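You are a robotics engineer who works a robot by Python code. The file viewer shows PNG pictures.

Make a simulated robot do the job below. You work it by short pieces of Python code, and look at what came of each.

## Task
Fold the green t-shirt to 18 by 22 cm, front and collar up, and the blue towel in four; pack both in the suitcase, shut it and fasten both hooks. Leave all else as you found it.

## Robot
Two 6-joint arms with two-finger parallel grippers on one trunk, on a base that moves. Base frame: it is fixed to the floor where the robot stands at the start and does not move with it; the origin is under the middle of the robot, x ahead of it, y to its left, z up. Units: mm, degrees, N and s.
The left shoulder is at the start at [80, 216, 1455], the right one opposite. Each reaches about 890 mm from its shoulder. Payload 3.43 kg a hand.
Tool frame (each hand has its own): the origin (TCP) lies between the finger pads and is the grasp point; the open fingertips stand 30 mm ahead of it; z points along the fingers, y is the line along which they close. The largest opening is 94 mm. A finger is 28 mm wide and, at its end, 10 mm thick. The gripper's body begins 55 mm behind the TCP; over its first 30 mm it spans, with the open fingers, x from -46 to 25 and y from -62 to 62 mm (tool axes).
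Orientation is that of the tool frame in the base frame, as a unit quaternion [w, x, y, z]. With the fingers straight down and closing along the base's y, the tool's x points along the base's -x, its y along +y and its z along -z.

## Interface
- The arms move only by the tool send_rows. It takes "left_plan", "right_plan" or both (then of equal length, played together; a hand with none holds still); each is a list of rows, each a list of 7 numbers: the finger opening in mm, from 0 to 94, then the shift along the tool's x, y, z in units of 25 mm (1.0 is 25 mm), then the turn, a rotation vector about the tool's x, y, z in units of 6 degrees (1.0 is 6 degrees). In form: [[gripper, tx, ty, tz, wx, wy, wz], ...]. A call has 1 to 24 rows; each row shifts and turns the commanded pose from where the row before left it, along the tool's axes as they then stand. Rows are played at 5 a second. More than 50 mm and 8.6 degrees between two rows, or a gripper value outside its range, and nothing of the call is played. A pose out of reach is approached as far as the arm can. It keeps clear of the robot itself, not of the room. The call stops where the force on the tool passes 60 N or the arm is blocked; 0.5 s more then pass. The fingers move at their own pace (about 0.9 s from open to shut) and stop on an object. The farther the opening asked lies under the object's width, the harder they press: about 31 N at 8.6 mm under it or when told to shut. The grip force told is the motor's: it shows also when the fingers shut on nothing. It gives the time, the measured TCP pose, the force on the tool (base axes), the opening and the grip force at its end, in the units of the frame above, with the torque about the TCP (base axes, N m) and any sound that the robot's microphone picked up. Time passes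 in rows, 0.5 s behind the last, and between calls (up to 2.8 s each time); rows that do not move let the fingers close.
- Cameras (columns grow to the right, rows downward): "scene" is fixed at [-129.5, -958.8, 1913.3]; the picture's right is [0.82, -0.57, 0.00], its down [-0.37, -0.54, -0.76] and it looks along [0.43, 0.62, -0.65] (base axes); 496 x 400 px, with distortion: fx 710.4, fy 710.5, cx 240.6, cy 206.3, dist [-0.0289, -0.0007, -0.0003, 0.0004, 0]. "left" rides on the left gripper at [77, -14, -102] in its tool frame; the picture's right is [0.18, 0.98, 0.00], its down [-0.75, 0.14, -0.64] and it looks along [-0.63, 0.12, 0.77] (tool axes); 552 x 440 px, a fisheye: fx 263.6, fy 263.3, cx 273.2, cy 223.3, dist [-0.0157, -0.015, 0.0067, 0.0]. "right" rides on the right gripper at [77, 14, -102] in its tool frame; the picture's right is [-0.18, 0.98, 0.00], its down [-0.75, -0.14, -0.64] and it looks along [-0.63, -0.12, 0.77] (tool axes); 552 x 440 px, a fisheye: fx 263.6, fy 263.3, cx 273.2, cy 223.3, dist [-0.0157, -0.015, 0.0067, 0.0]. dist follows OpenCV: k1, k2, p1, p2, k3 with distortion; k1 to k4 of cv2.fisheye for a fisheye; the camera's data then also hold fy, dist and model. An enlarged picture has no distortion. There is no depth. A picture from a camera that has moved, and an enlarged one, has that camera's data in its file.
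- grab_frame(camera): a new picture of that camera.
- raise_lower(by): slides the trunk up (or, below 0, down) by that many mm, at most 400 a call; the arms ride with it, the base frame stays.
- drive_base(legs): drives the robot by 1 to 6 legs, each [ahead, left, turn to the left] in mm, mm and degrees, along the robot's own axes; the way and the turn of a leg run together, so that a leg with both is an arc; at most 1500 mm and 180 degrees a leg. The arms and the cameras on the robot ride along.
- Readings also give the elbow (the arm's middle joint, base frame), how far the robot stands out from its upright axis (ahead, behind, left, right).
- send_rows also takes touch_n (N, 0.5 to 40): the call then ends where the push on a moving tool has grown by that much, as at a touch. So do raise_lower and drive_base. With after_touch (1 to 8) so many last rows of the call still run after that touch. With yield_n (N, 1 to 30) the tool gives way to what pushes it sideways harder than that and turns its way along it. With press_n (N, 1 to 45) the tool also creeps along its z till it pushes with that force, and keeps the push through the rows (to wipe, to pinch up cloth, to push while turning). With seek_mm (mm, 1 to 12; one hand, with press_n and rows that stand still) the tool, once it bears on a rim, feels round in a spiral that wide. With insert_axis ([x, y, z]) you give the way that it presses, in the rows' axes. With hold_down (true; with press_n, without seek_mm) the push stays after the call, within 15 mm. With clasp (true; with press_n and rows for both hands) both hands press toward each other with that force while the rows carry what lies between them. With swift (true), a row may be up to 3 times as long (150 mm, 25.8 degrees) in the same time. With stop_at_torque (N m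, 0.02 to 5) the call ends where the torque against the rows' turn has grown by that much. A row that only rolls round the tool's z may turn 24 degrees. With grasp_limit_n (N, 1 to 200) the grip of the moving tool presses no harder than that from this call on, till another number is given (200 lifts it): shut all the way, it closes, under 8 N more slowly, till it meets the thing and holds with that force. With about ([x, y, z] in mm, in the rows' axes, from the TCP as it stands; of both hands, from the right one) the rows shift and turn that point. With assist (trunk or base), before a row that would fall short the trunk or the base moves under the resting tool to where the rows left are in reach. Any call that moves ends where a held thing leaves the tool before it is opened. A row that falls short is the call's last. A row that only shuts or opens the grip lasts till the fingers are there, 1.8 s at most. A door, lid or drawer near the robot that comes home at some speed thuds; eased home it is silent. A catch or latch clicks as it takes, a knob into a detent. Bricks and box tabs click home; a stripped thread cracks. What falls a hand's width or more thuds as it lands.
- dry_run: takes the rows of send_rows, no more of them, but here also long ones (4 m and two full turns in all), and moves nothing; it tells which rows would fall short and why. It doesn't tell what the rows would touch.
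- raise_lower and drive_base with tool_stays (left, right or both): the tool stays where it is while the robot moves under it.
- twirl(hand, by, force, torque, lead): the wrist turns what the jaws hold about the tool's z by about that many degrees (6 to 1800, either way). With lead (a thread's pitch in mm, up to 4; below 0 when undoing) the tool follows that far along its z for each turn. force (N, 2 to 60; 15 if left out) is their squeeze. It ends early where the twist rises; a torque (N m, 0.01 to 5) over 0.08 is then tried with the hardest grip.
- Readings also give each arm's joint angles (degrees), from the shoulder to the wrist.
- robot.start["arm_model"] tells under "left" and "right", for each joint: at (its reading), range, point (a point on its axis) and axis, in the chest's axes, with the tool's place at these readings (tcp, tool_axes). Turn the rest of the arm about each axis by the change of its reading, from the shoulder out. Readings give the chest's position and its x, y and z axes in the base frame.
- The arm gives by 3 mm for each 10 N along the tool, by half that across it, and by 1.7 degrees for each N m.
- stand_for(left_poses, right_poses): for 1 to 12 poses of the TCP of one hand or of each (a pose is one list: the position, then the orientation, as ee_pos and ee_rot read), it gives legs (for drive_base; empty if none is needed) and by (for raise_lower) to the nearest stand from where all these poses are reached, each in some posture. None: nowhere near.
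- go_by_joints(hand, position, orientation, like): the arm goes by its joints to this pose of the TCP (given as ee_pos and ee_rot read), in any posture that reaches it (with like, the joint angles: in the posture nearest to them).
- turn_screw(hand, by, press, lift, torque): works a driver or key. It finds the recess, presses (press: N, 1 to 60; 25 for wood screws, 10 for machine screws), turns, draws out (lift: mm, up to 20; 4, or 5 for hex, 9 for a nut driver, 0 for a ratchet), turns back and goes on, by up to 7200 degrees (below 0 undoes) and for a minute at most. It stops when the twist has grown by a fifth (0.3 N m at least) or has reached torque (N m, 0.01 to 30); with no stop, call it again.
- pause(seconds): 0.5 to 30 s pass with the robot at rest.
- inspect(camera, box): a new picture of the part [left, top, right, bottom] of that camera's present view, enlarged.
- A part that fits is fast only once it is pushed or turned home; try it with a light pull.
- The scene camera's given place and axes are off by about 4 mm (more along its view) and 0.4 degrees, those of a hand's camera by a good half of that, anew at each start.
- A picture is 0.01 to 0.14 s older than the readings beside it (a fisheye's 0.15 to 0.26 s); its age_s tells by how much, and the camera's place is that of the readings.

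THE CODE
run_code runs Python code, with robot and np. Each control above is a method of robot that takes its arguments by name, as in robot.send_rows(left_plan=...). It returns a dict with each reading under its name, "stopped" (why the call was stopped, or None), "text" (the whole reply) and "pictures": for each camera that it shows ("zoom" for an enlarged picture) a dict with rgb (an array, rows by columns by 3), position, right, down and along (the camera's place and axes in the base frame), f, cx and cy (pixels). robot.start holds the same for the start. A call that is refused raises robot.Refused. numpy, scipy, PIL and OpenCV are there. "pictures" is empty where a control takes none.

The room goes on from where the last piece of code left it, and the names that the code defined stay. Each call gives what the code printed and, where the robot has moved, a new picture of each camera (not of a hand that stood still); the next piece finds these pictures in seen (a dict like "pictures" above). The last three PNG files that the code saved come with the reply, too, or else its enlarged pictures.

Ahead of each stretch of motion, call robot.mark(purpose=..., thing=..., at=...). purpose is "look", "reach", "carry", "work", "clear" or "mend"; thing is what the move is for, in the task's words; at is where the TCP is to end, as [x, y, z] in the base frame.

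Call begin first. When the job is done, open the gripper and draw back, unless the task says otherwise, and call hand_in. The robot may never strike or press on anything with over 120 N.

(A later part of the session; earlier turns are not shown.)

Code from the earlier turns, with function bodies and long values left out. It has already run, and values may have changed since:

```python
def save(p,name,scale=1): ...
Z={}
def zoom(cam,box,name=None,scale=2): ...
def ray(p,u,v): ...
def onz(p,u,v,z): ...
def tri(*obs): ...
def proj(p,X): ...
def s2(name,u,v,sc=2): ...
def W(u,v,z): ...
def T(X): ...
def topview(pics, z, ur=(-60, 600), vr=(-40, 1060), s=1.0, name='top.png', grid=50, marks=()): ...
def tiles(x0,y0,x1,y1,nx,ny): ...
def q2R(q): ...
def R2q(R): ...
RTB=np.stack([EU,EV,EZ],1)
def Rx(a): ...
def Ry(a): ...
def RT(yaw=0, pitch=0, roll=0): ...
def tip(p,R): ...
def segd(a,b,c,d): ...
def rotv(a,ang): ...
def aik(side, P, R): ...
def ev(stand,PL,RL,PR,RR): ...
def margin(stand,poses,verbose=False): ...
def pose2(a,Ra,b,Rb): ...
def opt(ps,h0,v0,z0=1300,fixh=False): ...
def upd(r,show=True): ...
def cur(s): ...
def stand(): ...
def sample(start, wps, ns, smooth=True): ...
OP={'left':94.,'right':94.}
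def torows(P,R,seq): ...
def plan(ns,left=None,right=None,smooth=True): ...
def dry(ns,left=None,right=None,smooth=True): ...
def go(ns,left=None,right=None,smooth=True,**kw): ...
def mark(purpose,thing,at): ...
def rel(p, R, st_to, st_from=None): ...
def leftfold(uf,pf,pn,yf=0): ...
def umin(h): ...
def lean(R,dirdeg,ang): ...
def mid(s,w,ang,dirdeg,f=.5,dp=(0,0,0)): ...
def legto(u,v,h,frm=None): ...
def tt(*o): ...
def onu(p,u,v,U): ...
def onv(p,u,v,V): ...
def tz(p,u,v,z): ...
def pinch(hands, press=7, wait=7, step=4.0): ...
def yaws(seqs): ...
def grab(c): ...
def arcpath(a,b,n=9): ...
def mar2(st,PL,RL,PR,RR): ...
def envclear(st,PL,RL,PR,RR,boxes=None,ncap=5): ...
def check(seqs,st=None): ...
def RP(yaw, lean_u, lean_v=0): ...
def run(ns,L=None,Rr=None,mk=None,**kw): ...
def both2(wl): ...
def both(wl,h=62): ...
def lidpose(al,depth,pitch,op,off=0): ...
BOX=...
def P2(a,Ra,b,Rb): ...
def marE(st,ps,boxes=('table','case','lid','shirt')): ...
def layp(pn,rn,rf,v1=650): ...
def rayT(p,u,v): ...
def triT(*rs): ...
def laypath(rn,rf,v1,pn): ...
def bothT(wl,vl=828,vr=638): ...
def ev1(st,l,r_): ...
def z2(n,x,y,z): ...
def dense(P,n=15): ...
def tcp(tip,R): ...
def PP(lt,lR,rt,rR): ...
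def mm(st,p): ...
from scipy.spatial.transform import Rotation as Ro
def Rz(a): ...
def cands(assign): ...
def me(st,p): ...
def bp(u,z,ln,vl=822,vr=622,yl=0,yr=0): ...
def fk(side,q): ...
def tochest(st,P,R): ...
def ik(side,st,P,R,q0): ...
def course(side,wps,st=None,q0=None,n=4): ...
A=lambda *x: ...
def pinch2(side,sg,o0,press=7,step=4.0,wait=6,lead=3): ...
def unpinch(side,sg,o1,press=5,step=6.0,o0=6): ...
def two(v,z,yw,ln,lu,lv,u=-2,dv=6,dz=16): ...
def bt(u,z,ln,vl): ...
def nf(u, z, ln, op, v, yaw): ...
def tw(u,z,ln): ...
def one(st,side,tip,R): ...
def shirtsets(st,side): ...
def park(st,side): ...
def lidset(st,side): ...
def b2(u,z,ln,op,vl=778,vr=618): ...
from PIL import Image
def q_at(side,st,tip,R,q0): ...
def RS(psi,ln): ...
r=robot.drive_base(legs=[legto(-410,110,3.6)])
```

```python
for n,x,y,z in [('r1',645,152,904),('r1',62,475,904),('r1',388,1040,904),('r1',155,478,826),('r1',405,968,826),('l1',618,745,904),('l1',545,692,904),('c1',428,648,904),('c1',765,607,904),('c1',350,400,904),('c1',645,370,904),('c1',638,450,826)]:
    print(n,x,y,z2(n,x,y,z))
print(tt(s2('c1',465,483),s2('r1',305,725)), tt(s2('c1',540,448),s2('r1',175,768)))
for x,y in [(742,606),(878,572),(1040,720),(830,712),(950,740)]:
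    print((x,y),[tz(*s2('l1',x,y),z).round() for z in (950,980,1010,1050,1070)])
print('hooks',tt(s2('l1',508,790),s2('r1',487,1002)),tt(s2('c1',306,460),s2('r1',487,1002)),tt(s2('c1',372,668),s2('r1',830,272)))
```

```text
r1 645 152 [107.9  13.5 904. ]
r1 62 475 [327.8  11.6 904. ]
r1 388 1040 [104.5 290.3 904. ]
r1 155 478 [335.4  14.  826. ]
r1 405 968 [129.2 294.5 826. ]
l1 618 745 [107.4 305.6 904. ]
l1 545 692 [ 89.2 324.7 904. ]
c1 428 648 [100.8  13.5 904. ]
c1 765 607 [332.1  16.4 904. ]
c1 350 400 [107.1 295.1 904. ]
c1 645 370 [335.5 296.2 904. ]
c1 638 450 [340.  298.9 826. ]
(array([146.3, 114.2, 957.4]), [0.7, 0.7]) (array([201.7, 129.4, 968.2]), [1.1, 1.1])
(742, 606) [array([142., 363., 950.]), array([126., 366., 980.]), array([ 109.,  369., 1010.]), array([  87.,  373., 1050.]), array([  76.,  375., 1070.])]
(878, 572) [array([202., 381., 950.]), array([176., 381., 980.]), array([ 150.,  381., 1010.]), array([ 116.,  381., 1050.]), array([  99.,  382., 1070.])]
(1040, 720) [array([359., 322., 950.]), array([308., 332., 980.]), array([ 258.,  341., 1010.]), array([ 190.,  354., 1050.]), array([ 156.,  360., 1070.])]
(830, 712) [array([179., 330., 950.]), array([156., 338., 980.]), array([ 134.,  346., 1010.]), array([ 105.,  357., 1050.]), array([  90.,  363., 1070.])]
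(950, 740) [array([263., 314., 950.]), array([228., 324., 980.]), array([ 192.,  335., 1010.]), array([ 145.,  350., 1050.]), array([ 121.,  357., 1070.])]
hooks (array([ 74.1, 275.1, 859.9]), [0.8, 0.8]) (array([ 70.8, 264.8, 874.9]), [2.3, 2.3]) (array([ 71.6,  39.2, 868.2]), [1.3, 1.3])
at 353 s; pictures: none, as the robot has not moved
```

```python
w=[b2(245,1030,44,0,213.5,54.3)]
r=run([6],[x[0] for x in w],[x[1] for x in w],('carry','blue towel'))
zoom('scene',(230,60,430,260),'c1'); zoom('left',(90,20,330,260),'l1'); zoom('right',(220,20,460,260),'r1')
```

```text
L short -186 wp 77 elb 1060 | R short -199 wp 82 elb 1070 | clear 63 env (103, 'left', 3, 'lid', 6)
stopped: None | t 355.0
  left tip [ 244.6  212.9 1031.1] z [0.7, -0.0, -0.72] y [0.72, 0.01, 0.7] F [ 2.5  0.2 -1.7] op 15.6 gf 27.2
  right tip [ 245.    52.8 1030.7] z [0.69, -0.0, -0.72] y [-0.72, -0.0, -0.69] F [0.4 2.7 2. ] op 10.1 gf 31.0
  stand [-415.3  111.6    3.6 1419.7]
   {"left joints allow a turn about the tool's z of": [90.0, -240.0], "right joints allow a turn about the tool's z of": [240.0, -100.0]}
  # left joints allow a turn about the tool's z of: [90.0, -240.0]
  # right joints allow a turn about the tool's z of: [240.0, -100.0]
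at 356 s; pictures: scene, right, left, c1.png, l1.png, r1.png
```

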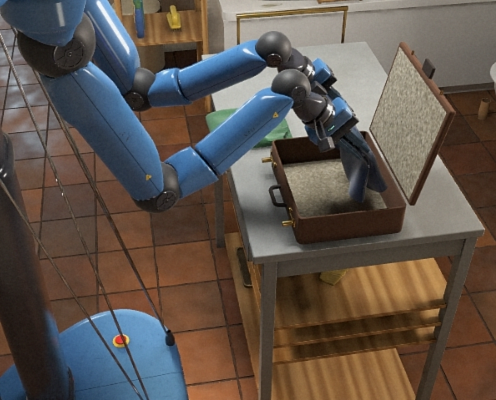

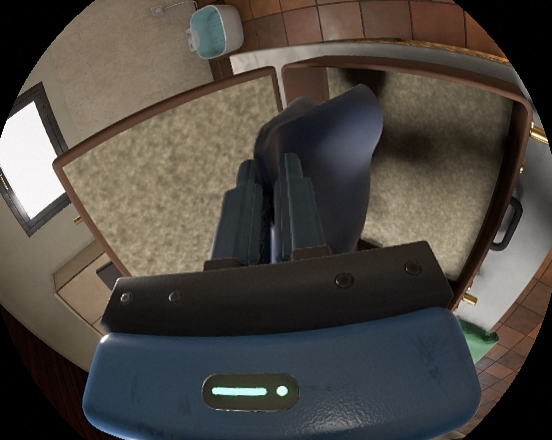

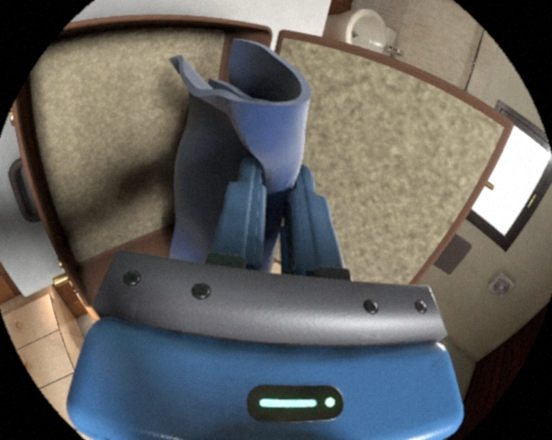

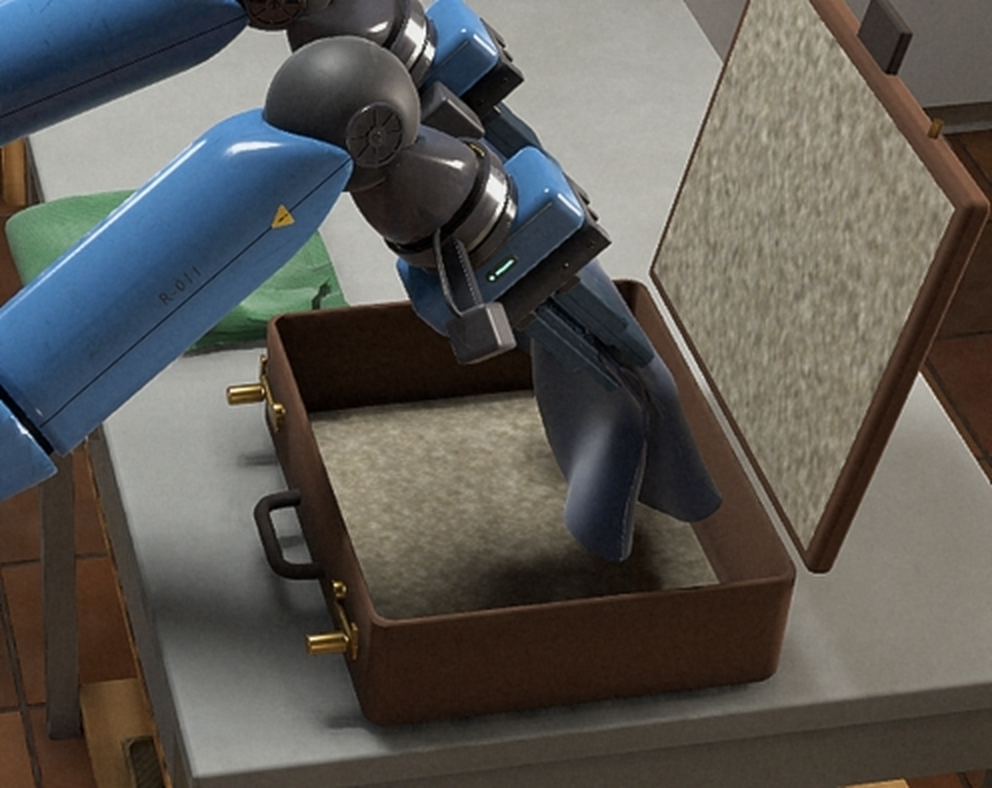

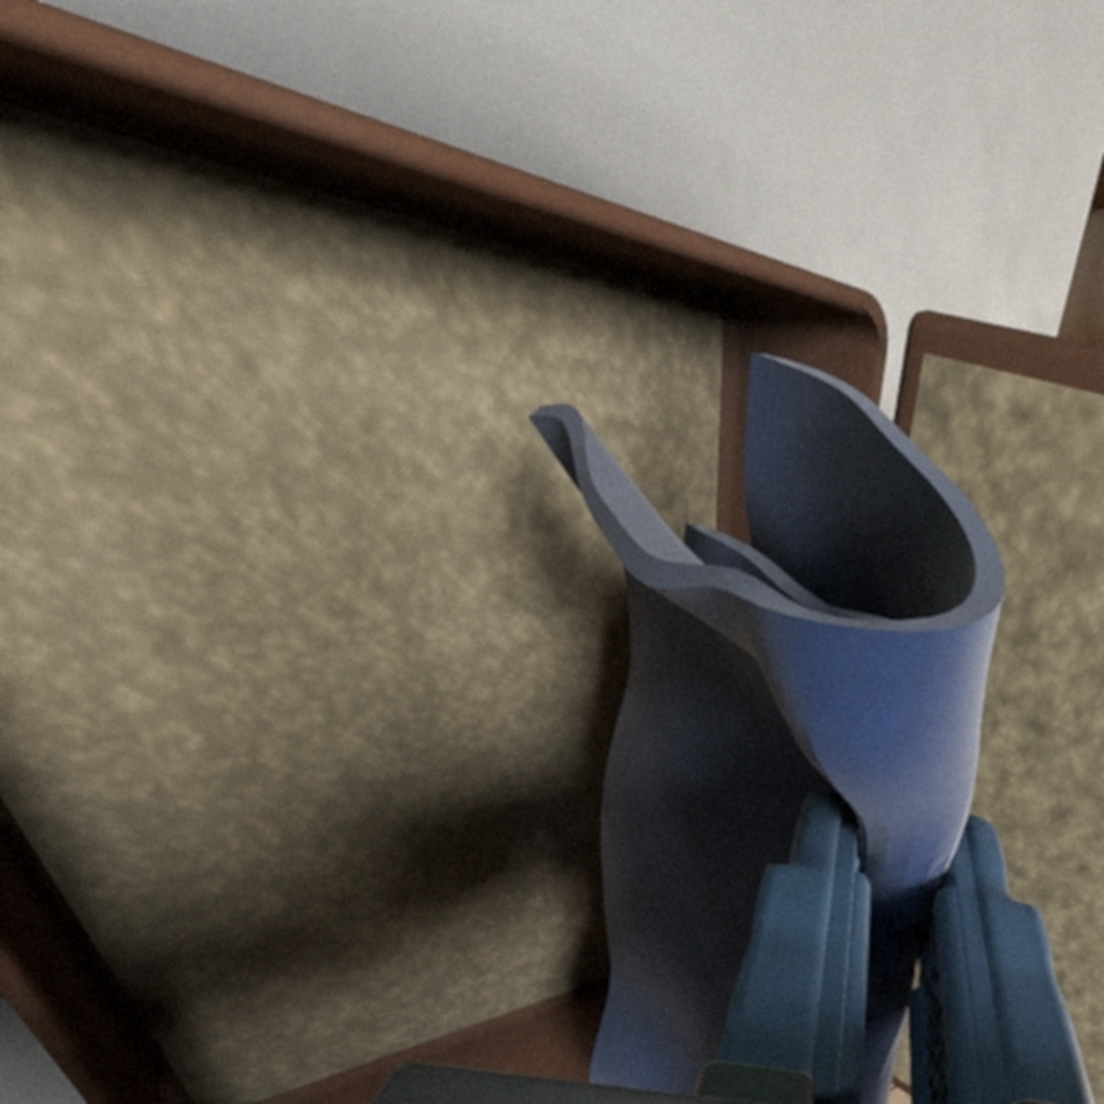

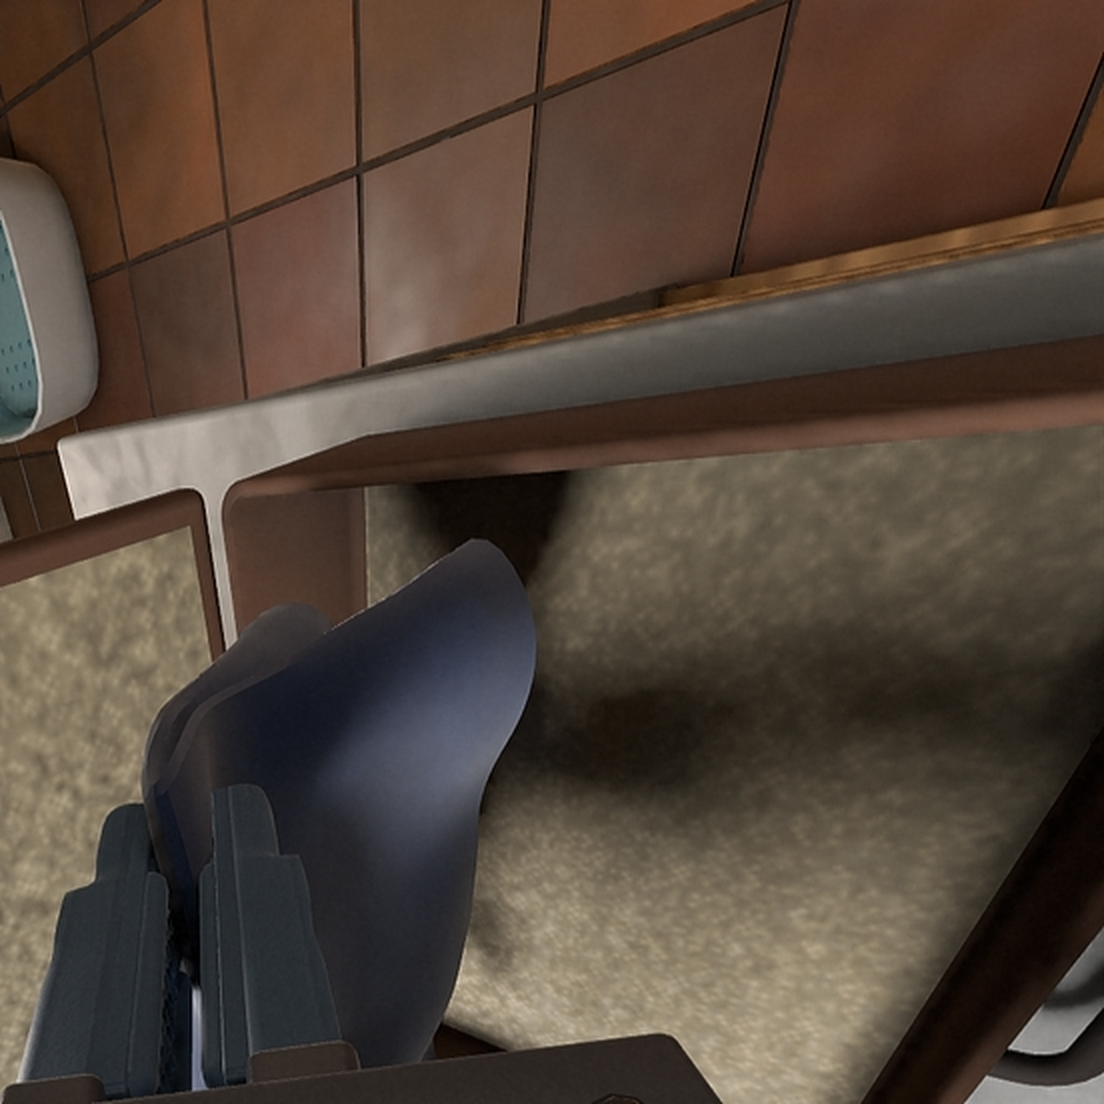

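```python
print(tt(s2('c1',622,560),s2('r1',485,541)), tt(s2('c1',712,512),s2('r1',300,604)))
print([tz(*s2('l1',752,354),z).round() for z in (900,920,940)],[tz(*s2('l1',532,416),z).round() for z in (900,920,940)])
vl,vr=216,56
w=[b2(280,995,42,0,vl,vr),b2(303,956,38,0,vl,vr),b2(252,918,30,0,vl,vr),b2(212,875,18,0,vl,vr),b2(182,842,7,0,vl,vr)]
r=run([2,2,3,3,3],[x[0] for x in w],[x[1] for x in w],('carry','blue towel'))
zoom('scene',(230,80,430,270),'c1'); zoom('left',(130,10,450,300),'l1'); zoom('right',(100,10,420,300),'r1')
```

```text
(array([239.1,  19.5, 921.9]), [0.7, 0.7]) (array([290.8,  32.1, 935.7]), [3.5, 3.5])
[array([297., 286., 900.]), array([283., 287., 920.]), array([268., 287., 940.])] [array([235., 266., 900.]), array([226., 268., 920.]), array([218., 270., 940.])]
L short -64 wp 83 elb 1093 | R short -77 wp 85 elb 1087 | clear 64 env (-3, 'left', 3, 'case', 13)
stopped: None | t 359.1
  left tip [182.  217.  844.9] z [0.13, 0.01, -0.99] y [0.99, -0.01, 0.13] F [2.6 1.3 3.7] op 14.9 gf 26.1
  right tip [184.3  57.9 848.5] z [0.14, 0.0, -0.99] y [-0.99, -0.01, -0.14] F [ 3.3  1.1 12.5] op 10.6 gf 30.9
  stand [-415.2  111.6    3.6 1420. ]
   {"left joints allow a turn about the tool's z of": [90.0, -250.0], "right joints allow a turn about the tool's z of": [240.0, -100.0]}
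  # left joints allow a turn about the tool's z of: [90.0, -250.0]
  # right joints allow a turn about the tool's z of: [240.0, -100.0]
at 359 s; pictures: scene, right, left, c1.png, l1.png, r1.png
```

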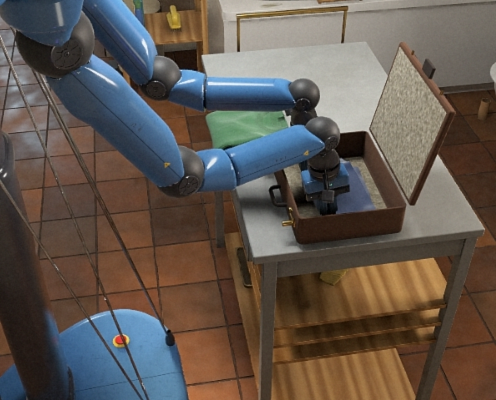

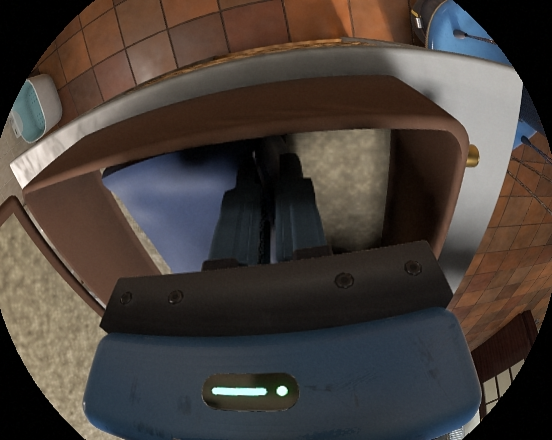

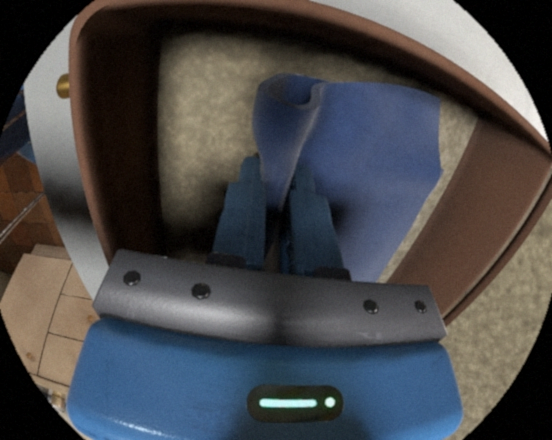

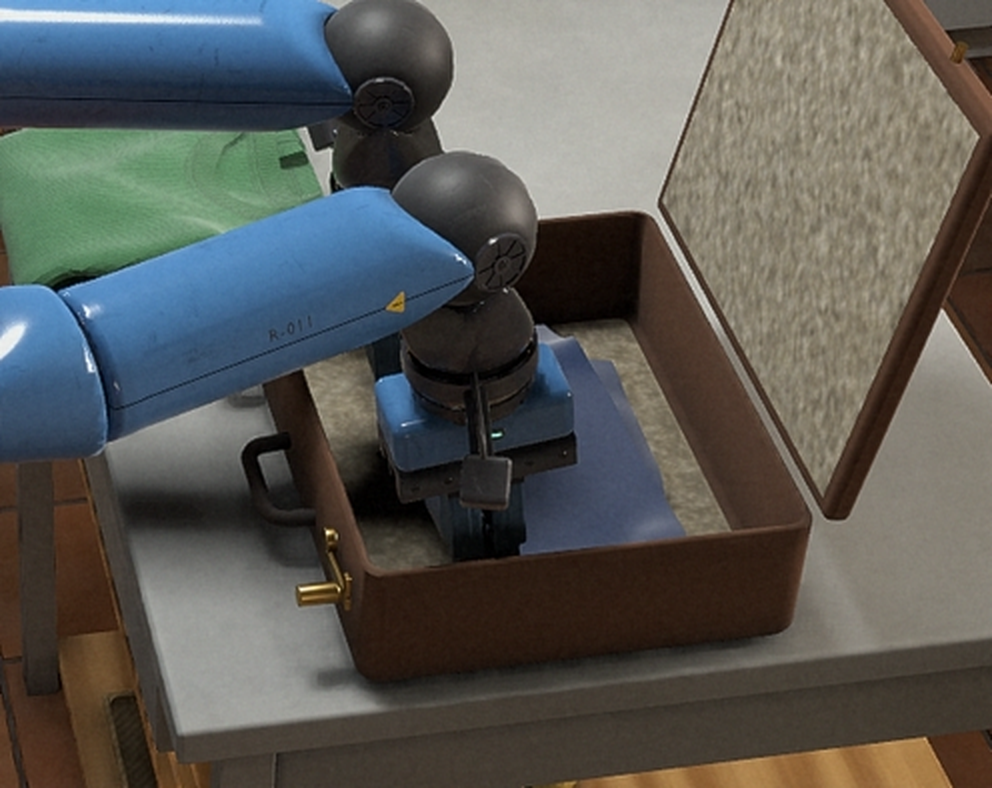

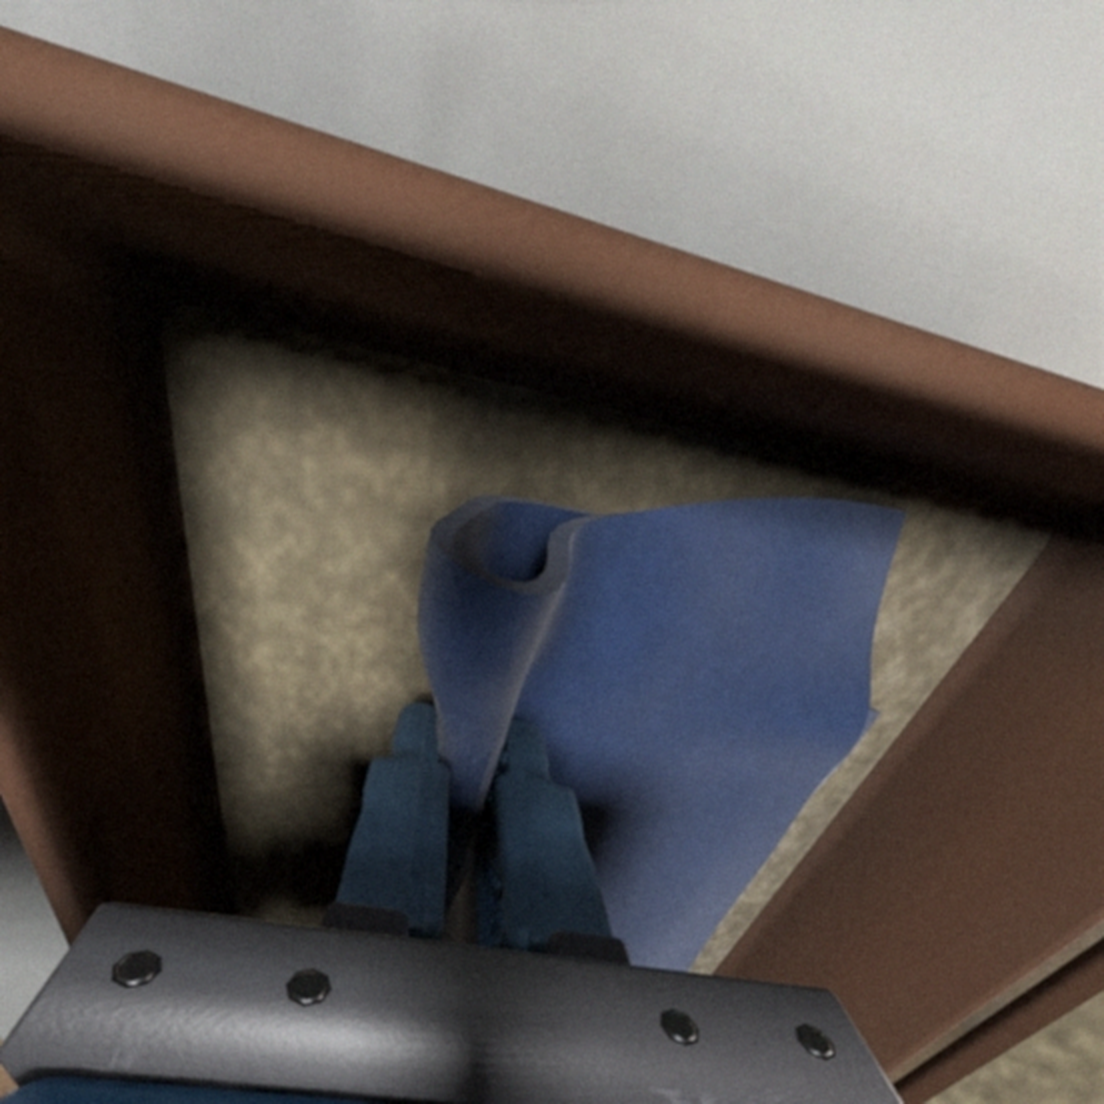

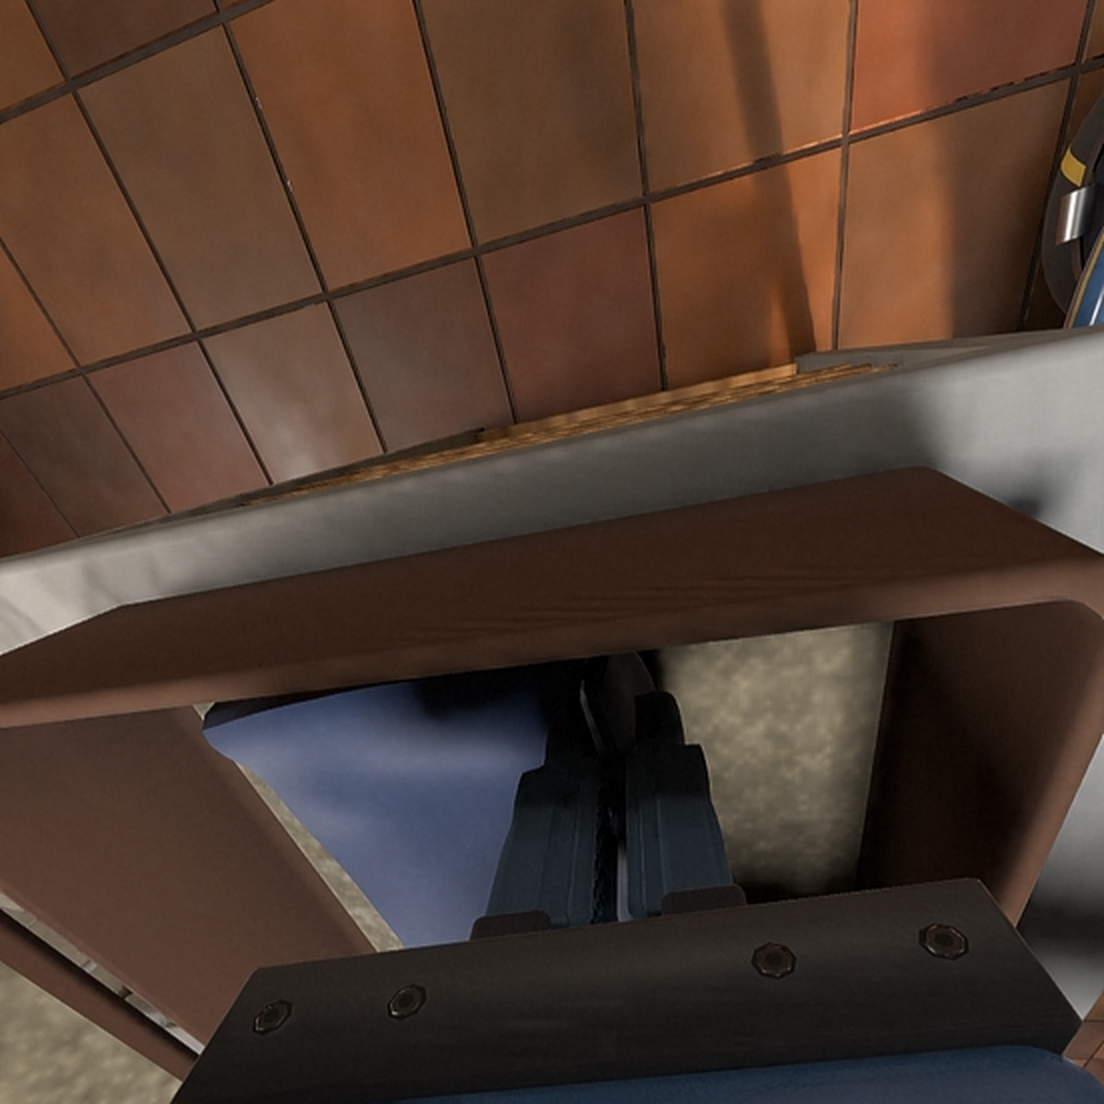

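```python
OP['left']=14.; OP['right']=10.
L=[(A(166,217,846),RP(-90,0),48),(A(166,217,847),RP(-90,0),48),(A(166,217,880),RP(-90,0),48),(A(166,217,935),RP(-90,0),48)]
Rr=[(A(166,58,851),RP(90,0),48),(A(166,58,852),RP(90,0),48),(A(166,58,885),RP(90,0),48),(A(166,58,940),RP(90,0),48)]
r=run([4,2,2,2],L,Rr,('clear','blue towel'))
zoom('scene',(230,80,430,270),'c1'); zoom('left',(130,10,450,300),'l1'); zoom('right',(100,10,420,300),'r1')
```

```text
L short -57 wp 105 elb 1114 | R short -72 wp 107 elb 1104 | clear 62 env (2, 'left', 3, 'case', 1)
stopped: None | t 361.6
  left tip [166.4 217.7 932.4] z [-0.01, -0.0, -1.0] y [1.0, 0.0, -0.01] F [ 0.4  1.2 -3.2] op 48.5 gf 0.1
  right tip [164.6  57.  934.2] z [-0.01, 0.0, -1.0] y [-1.0, 0.0, 0.01] F [-0.5  1.4  0.8] op 48.0 gf 0.0
  stand [-415.3  111.6    3.6 1419.7]
   {"left joints allow a turn about the tool's z of": [90.0, -250.0], "right joints allow a turn about the tool's z of": [240.0, -100.0]}
  # left joints allow a turn about the tool's z of: [90.0, -250.0]
  # right joints allow a turn about the tool's z of: [240.0, -100.0]
at 362 s; pictures: scene, right, left, c1.png, l1.png, r1.png
```

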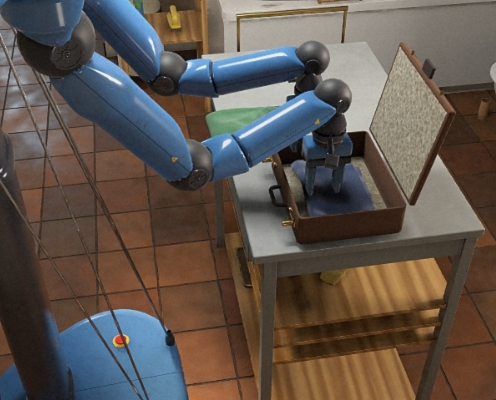

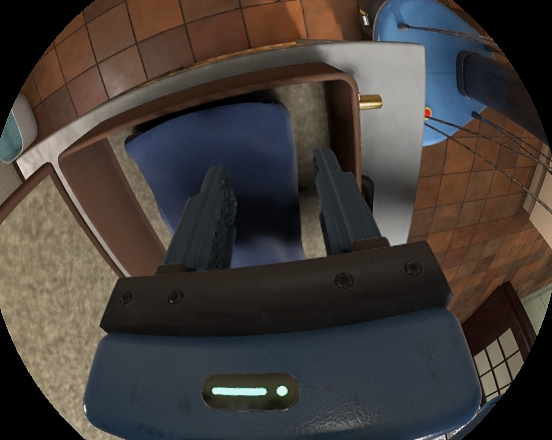

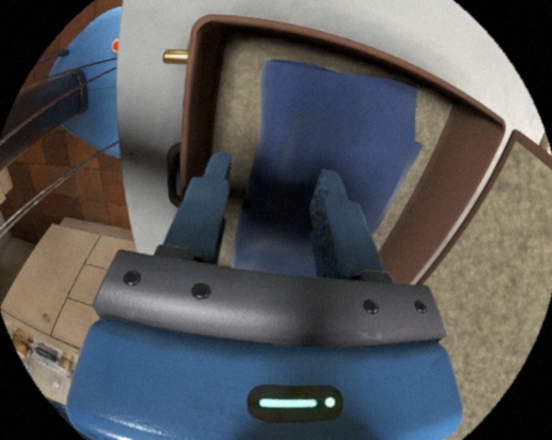

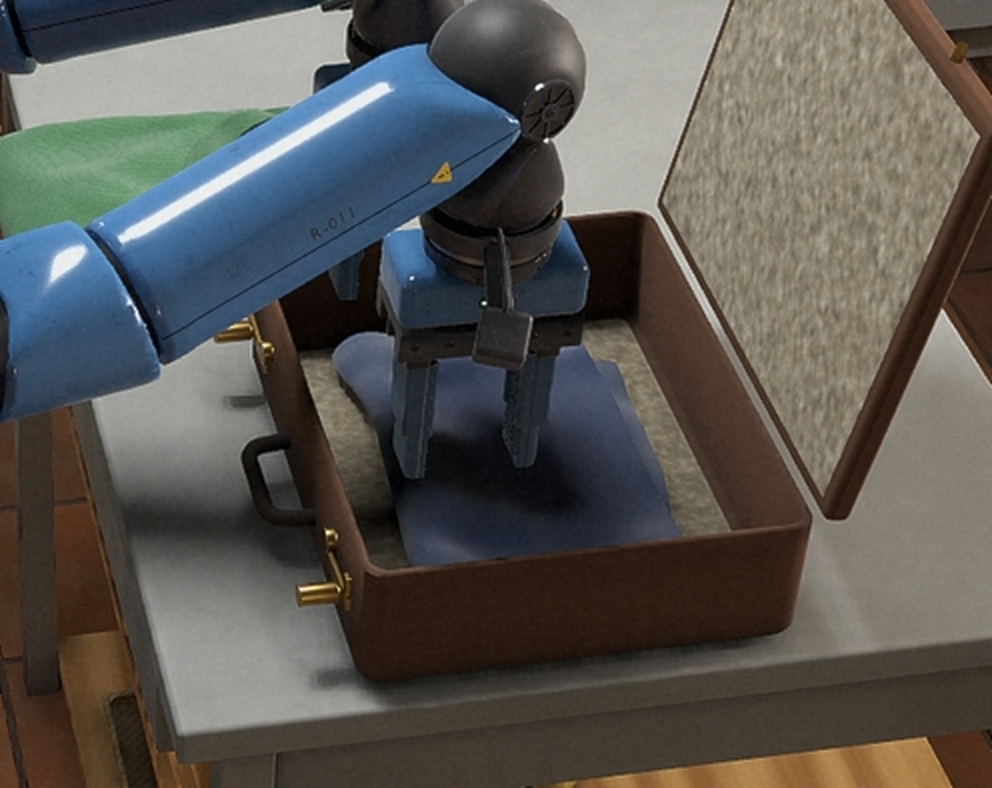

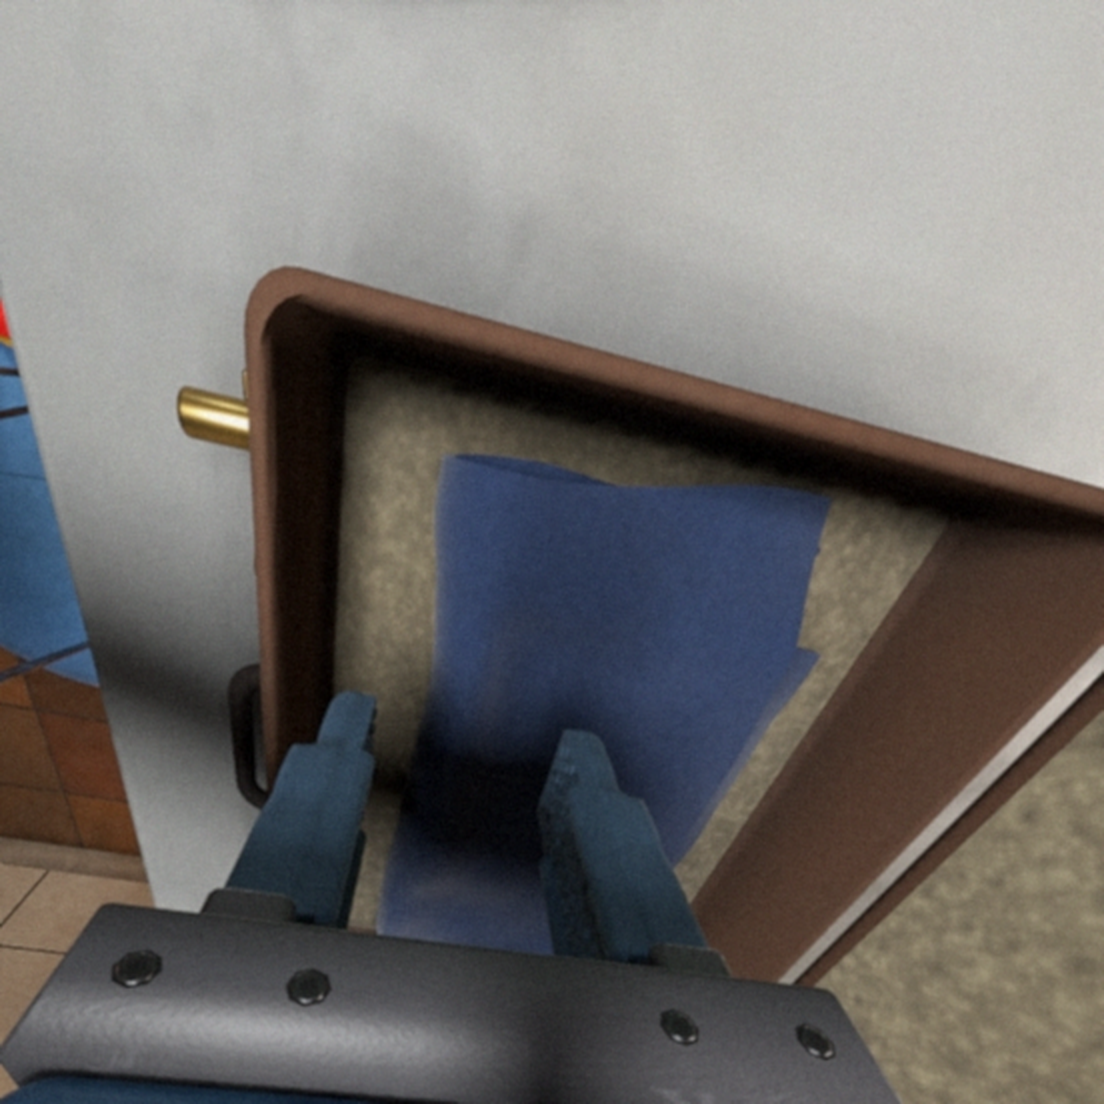

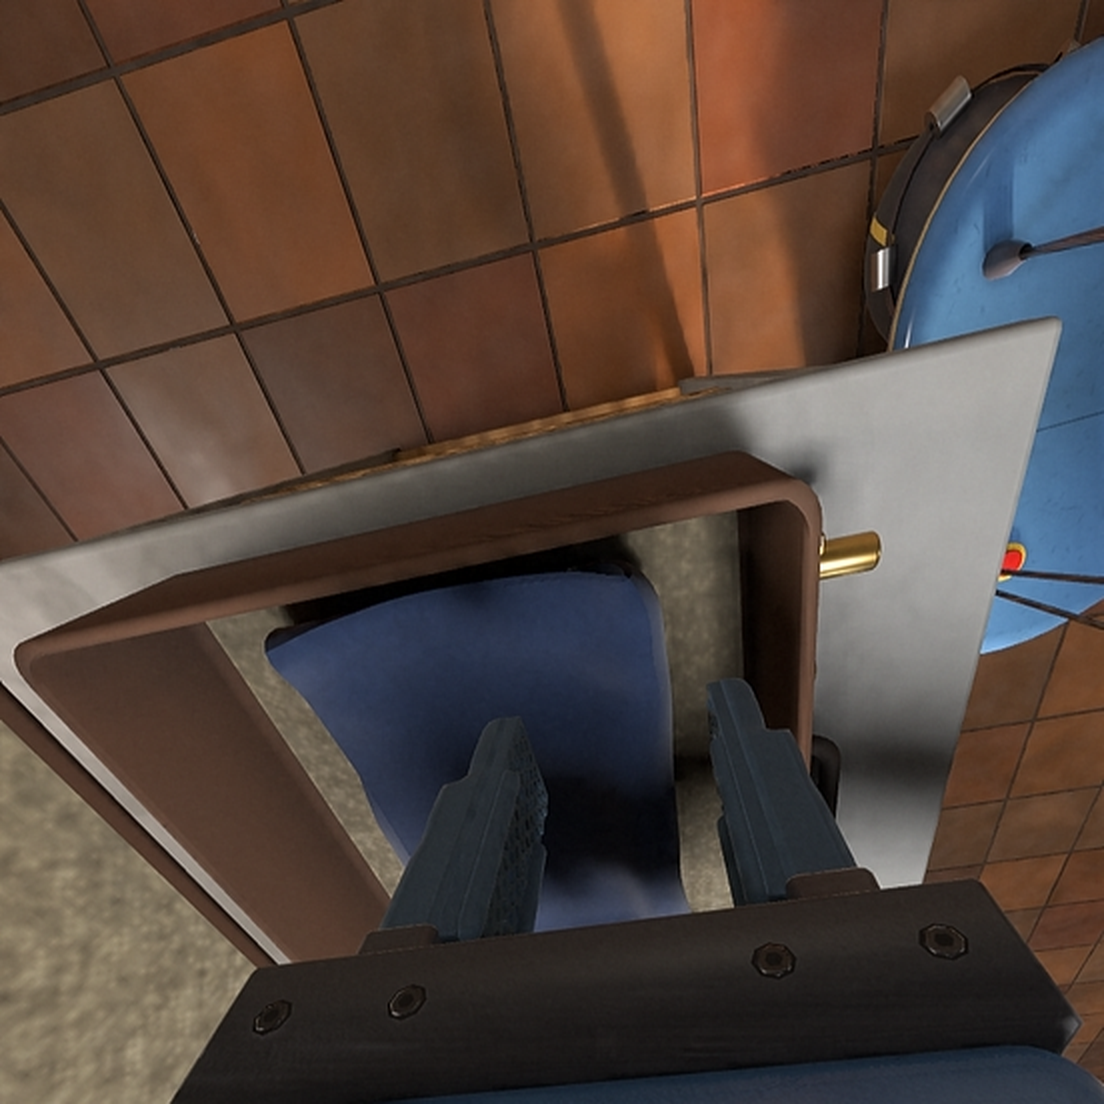

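```python
a=topview([Z['l1']],842,ur=(80,360),vr=(-10,320),s=2,name='/tmp/tv1.png',grid=25)
b=topview([Z['r1']],846,ur=(80,360),vr=(-10,320),s=2,name='/tmp/tv2.png',grid=25)
im=np.hstack([np.array(Image.open('/tmp/tv1.png')),np.array(Image.open('/tmp/tv2.png'))]); Image.fromarray(im).save('/tmp/tv.png')
print(BOX)
```

```text
{'table': ((0, 0, 770), (536, 909, 822)), 'case': ((68, 5, 820), (346, 302, 908)), 'lid': ((340, 5, 905), (425, 302, 1170)), 'rail': ((118, 925, 690), (480, 968, 942)), 'shirt': ((-35, 378, 815), (185, 560, 858))}
at 362 s; pictures: tv1.png, tv2.png, tv.png
```

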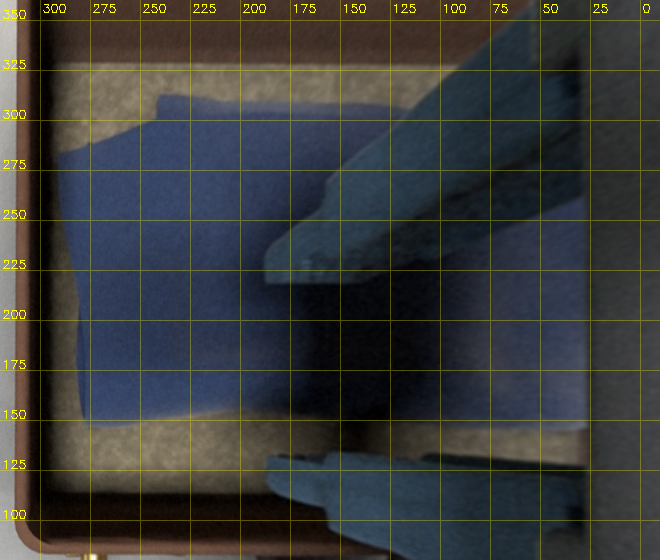

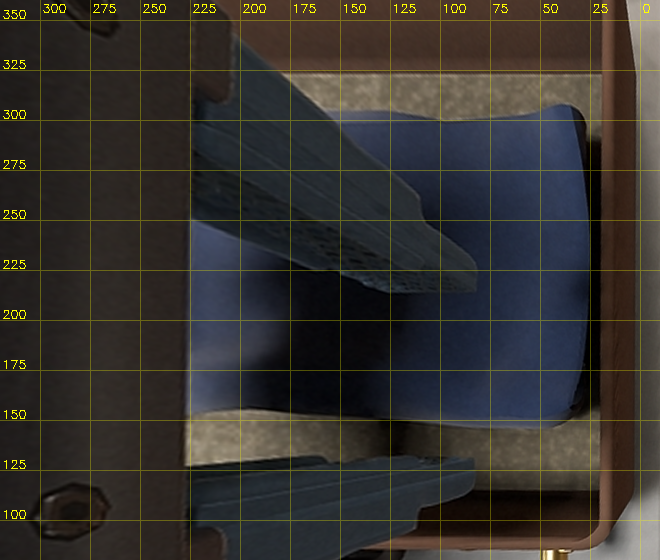

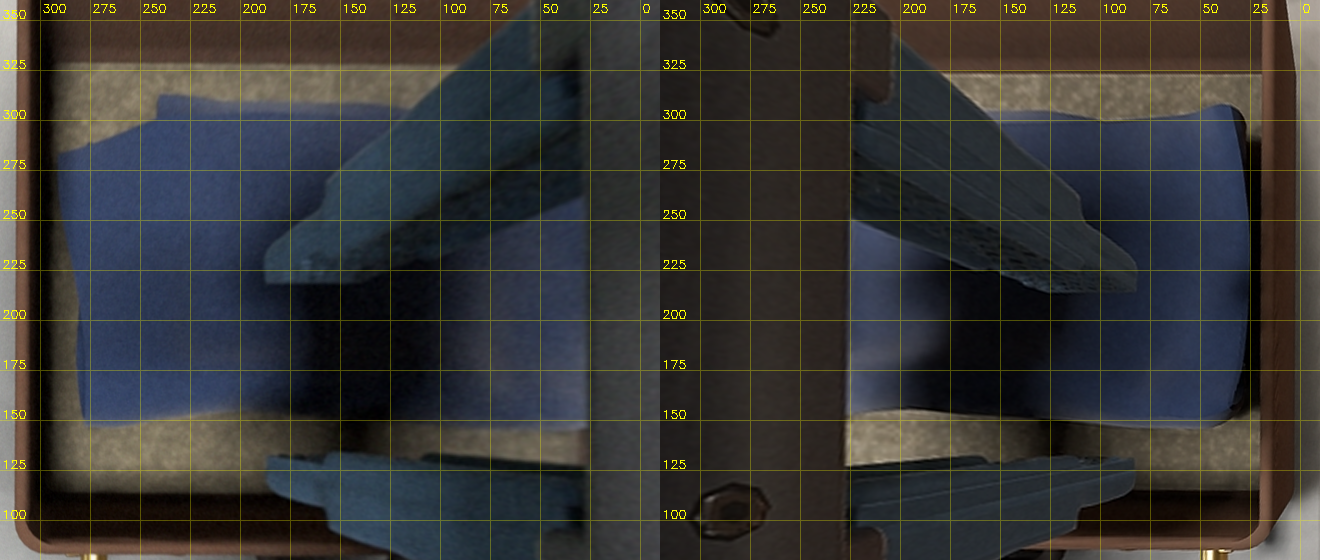

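```python
L=[(A(70,345,985),RP(0,34),66),(A(-68,469,852),RS(0,74),80)]
Rr=[(A(90,-40,985),RP(90,22),40),(A(10,-120,1010),RP(90,40),32)]
print(np.degrees(Ro.from_matrix(cur('left')[1].T@L[0][1]).magnitude()),np.degrees(Ro.from_matrix(L[0][1].T@L[1][1]).magnitude()))
course('left',L); course('right',Rr)
pl,sq=plan([12,12],L,Rr); check(sq); print(robot.dry_run(**pl)['text'])
print(np.array([p+30*r[:,2] for p,r,o in sq['left']]).round()[::2])
```

```text
94.74386178298305 96.7177134641804
   left [ 70. 345. 985.] [ -1.  -7. 126.   1. -86.  -2.] 
   left [-68. 469. 852.] [ 64. -26.  93.  83. -64. -19.] 
   right [ 90. -40. 985.] [  -7.    1.  122.   -4. -102.  -81.] 
   right [  10. -120. 1010.] [ 10. -24. 142.   4. -78. -96.] 
L short -120 wp 106 elb 1055 | R short -129 wp 108 elb 1055 | clear 89 env (82, 'left', 3, 'shirt', 21)
left hand would fall short: row 17, 18, 19, 20, 21, 22, 23, 24 (row 17: the arm would meet the robot's body; short by 4.0 mm and 2.0 degrees; no clear posture reaches the last pose from here; it does with the base 100.0 mm ahead and 0.0 to the left; it does with the tool turned by [-14.0, -17.0, -20.0] degrees about the base axes; with assist the robot looks for a place from which the rows are in reach)
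[[160. 228. 944.]
 [146. 250. 961.]
 [131. 271. 973.]
 [115. 292. 980.]
 [ 97. 313. 984.]
 [ 79. 335. 985.]
 [ 60. 355. 984.]
 [ 40. 376. 975.]
 [ 18. 397. 958.]
 [ -5. 418. 934.]
 [-29. 438. 905.]
 [-55. 459. 870.]]
at 362 s; pictures: scene
```

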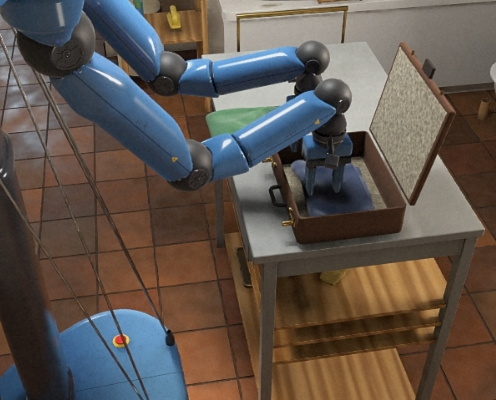

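```python
def pose7(tip,R):
    P=W(*tcp(tip,R)); q=Ro.from_matrix(RTB@R).as_quat(); return [float(x) for x in P]+[float(q[3]),float(q[0]),float(q[1]),float(q[2])]
def longrows(side,wps):
    P,R=cur(side); rows=[]
    for w in wps:
        p=tcp(w[0],w[1]); d=R.T@(p-P); a=np.degrees(Ro.from_matrix(R.T@w[1]).as_rotvec())
        rows.append([float(w[2])]+(d/25).tolist()+(a/6).tolist()); P,R=p,w[1]
    return rows
Rpark=[(A(10,-120,1010),RP(90,40),32)]
for psi in (0,15,30,-15):
  for ln in (74,60,50):
    R_=RS(psi,ln); g=A(-3,469,832); pre=g-50*R_[:,2]
    w=[(A(110,345,985),RP(0,25),66),(pre+A(0,0,60),R_,80),(pre,R_,80),(g,R_,80)]
    t=robot.dry_run(left_plan=longrows('left',w))['text']
    q,e=q_at('left',stand(),pre,R_,[50,-20,0,90,80,-50,-20])
    print(psi,ln,q[[0,1,3,4,5,6]].round(),t[:230].replace('\n',' '))
```

```text
0 74 [ 59. -25.  90.  86. -59. -19.] left hand would fall short: row 2, 3, 4 (row 2: the arm would meet the robot's body; short by 116.0 mm and 49.0 degrees; no clear posture reaches the last pose from here; it does with the base 0.0 mm ahead and 100.0 to the left; i
0 60 [ 50. -27. 104.  62. -53.   7.] left hand would fall short: row 2, 3, 4 (row 2: the arm would meet the robot's body; short by 93.0 mm and 39.0 degrees; no clear posture reaches the last pose from here; it does with the base 0.0 mm ahead and 100.0 to the left; it
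0 50 [ 43. -26. 111.  43. -55.  27.] left hand would fall short: row 2, 3, 4 (row 2: the arm would meet the robot's body; short by 69.0 mm and 30.0 degrees; the last pose is in reach with the trunk moved by -250.0 mm; with assist the robot looks for a place from whic
15 74 [ 35. -32.  94. 113. -25. -32.] left hand would fall short: row 2, 3, 4 (row 2: the arm would meet the robot's body; short by 101.0 mm and 49.0 degrees; no clear posture reaches the last pose from here; it does with the base 71.0 mm ahead and 71.0 to the left; i
15 60 [ 31. -33. 107.  47. -23.  35.] left hand would fall short: row 2, 3, 4 (row 2: the arm would meet the robot's body; short by 74.0 mm and 37.0 degrees; no clear posture reaches the last pose from here; it does with the base 71.0 mm ahead and 71.0 to the left; it
15 50 [ 27. -31. 114.  21. -36.  63.] left hand would fall short: row 2, 3, 4 (row 2: the arm would meet the robot's body; short by 50.0 mm and 25.0 degrees; no clear posture reaches the last pose from here; it does with the base 71.0 mm ahead and 71.0 to the left; it
30 74 [ -4. -31.  93.  74.  30.  28.] left hand would fall short: row 2, 3, 4 (row 2: joint 6 at its end (1 is at the shoulder); short by 13.0 mm and 7.0 degrees; another posture of the arm reaches the last pose; with assist the robot looks for a place from which the 
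30 60 [  2. -32. 107. 128.  27. -28.] every row is in reach
30 50 [  7. -30. 114. -25. -38. 123.] every row is in reach
-15 74 [ 65. -15.  84.  77. -78. -19.] left hand would fall short: row 2, 3, 4 (row 2: the arm would meet the robot's body; short by 111.0 mm and 41.0 degrees; the last pose is in reach with the trunk moved by 50.0 mm; with assist the robot looks for a place from which
-15 60 [ 58. -18.  99.  61. -74.  -2.] left hand would fall short: row 2, 3, 4 (row 2: the arm would meet the robot's body; short by 87.0 mm and 32.0 degrees; the last pose is in reach with the trunk moved by 50.0 mm; with assist the robot looks for a place from which 
-15 50 [ 51. -18. 106.  49. -73.  11.] left hand would fall short: row 2, 3, 4 (row 2: the arm would meet the robot's body; short by 61.0 mm and 22.0 degrees; the last pose is in reach with the trunk moved by 50.0 mm; with assist the robot looks for a place from which
at 362 s; pictures: scene
```

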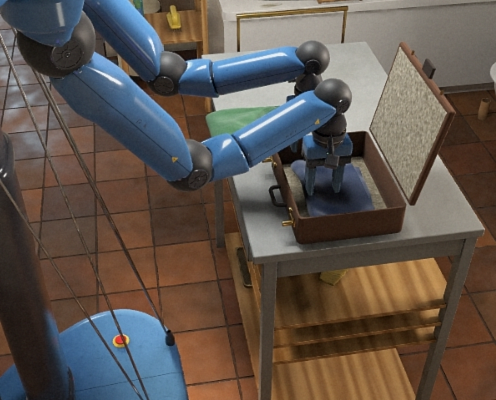

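```python
def remap(st,w):
    s0=stand(); Rm=Rz(s0[2]-st[2]); p=Rm@(A(*w[0])-A(st[0],st[1],st[3]))+A(s0[0],s0[1],s0[3]); return (p,Rm@w[1],w[2])
def drysim(st,L=None,Rr=None):
    kw={}
    if L is not None: kw['left_plan']=longrows('left',[remap(st,w) for w in L])
    if Rr is not None: kw['right_plan']=longrows('right',[remap(st,w) for w in Rr])
    return robot.dry_run(**kw)['text'][:200].replace('\n',' ')
def shirtseq(var):
    if var=='in':   # camera inward, collar to -v
        return [(A(80,345,985),RP(0,34),66),(A(-55,469,880),RS(0,70),80),(A(-55,469,848),RS(0,74),80),(A(-3,469,832),RS(0,74),80),(A(50,469,1000),RS(0,60),0),(A(110,400,1110),RS(-30,50),0),(A(190,200,1110),RS(-75,45),0),(A(222,80,1050),RS(-90,40),0),(A(222,150,930),RS(-90,25),0),(A(222,225,875),RS(-90,8),0)]
    else:
        RO=lambda psi,ln: Rz(psi)@RP(-90,ln)
        return [(A(80,345,985),RO(0,34),66),(A(-55,469,880),RO(0,70),80),(A(-55,469,848),RO(0,74),80),(A(-3,469,832),RO(0,74),80),(A(50,469,1000),RO(0,60),0),(A(130,420,1110),RO(30,45),0),(A(200,320,1110),RO(70,35),0),(A(222,235,1050),RO(90,30),0),(A(222,160,930),RO(90,20),0),(A(222,85,875),RO(90,8),0)]
for st in [(-415,215,3.6,1420),(-400,220,0,1400),(-400,240,-5,1400),(-380,230,-5,1400),(-400,260,-10,1380),(-380,260,0,1420)]:
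    for var in ('in','out'):
        s=shirtseq(var); pk=park(st,'right')
        print(st,var,drysim(st,s,[(pk[0]+A(-80,-60,0),pk[1],30)]*len(s)))
```

```text
(-415, 215, 3.6, 1420) in left hand would fall short: row 2, 3, 4 (row 2: the arm would meet the robot's body; short by 27.0 mm and 11.0 degrees; another posture of the arm reaches the last pose; with assist the robot looks fo
(-415, 215, 3.6, 1420) out left hand would fall short: row 2, 3, 4, 7, 8, 9, 10 (row 2: the arm would meet the robot's body; short by 15.0 mm and 2.0 degrees; no clear posture reaches the last pose from here; it does with the b
(-400, 220, 0, 1400) in left hand would fall short: row 2, 3, 4, 5 (row 2: the arm would meet the robot's body; short by 59.0 mm and 25.0 degrees; another posture of the arm reaches the last pose; with assist the robot looks
(-400, 220, 0, 1400) out left hand would fall short: row 2, 3, 4, 5, 7, 8, 9, 10 (row 2: the arm would meet the robot's body; short by 33.0 mm and 5.0 degrees; the last pose is in reach with the trunk moved by -450.0 mm; with
(-400, 240, -5, 1400) in left hand would fall short: row 2, 3, 4, 5 (row 2: the arm would meet the robot's body; short by 58.0 mm and 24.0 degrees; another posture of the arm reaches the last pose; with assist the robot looks
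(-400, 240, -5, 1400) out left hand would fall short: row 2, 3, 4, 5, 7, 8, 9, 10 (row 2: the arm can't take that pose from this posture; short by 31.0 mm and 5.0 degrees; no clear posture reaches the last pose from here; it d
(-380, 230, -5, 1400) in left hand would fall short: row 2, 3, 4, 5, 6 (row 2: the arm would meet the robot's body; short by 85.0 mm and 36.0 degrees; another posture of the arm reaches the last pose; with assist the robot lo
(-380, 230, -5, 1400) out left hand would fall short: row 2, 3, 4, 5, 7, 8, 9, 10 (row 2: the arm can't take that pose from this posture; short by 51.0 mm and 8.0 degrees; no clear posture reaches the last pose from here; it d
(-400, 260, -10, 1380) in left hand would fall short: row 2, 3, 4, 5, 6, 7 (row 2: the arm would meet the robot's body; short by 47.0 mm and 20.0 degrees; another posture of the arm reaches the last pose; with assist the robot
(-400, 260, -10, 1380) out left hand would fall short: row 2, 3, 4, 5, 7, 8, 9, 10 (row 2: the arm would meet the robot's body; short by 19.0 mm and 3.0 degrees; the last pose is in reach with the trunk moved by -200.0 mm; with
(-380, 260, 0, 1420) in left hand would fall short: row 2, 3, 4, 5 (row 2: joint 6 at its end (1 is at the shoulder); short by 22.0 mm and 9.0 degrees; the last pose is in reach with the trunk moved by -50.0 mm; with assist 
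(-380, 260, 0, 1420) out left hand would fall short: row 5, 7, 8, 9, 10 (row 5: the arm can't take that pose from this posture; short by 133.0 mm and 10.0 degrees; the last pose is in reach with the trunk moved by -200.0 mm;
at 362 s; pictures: scene
```

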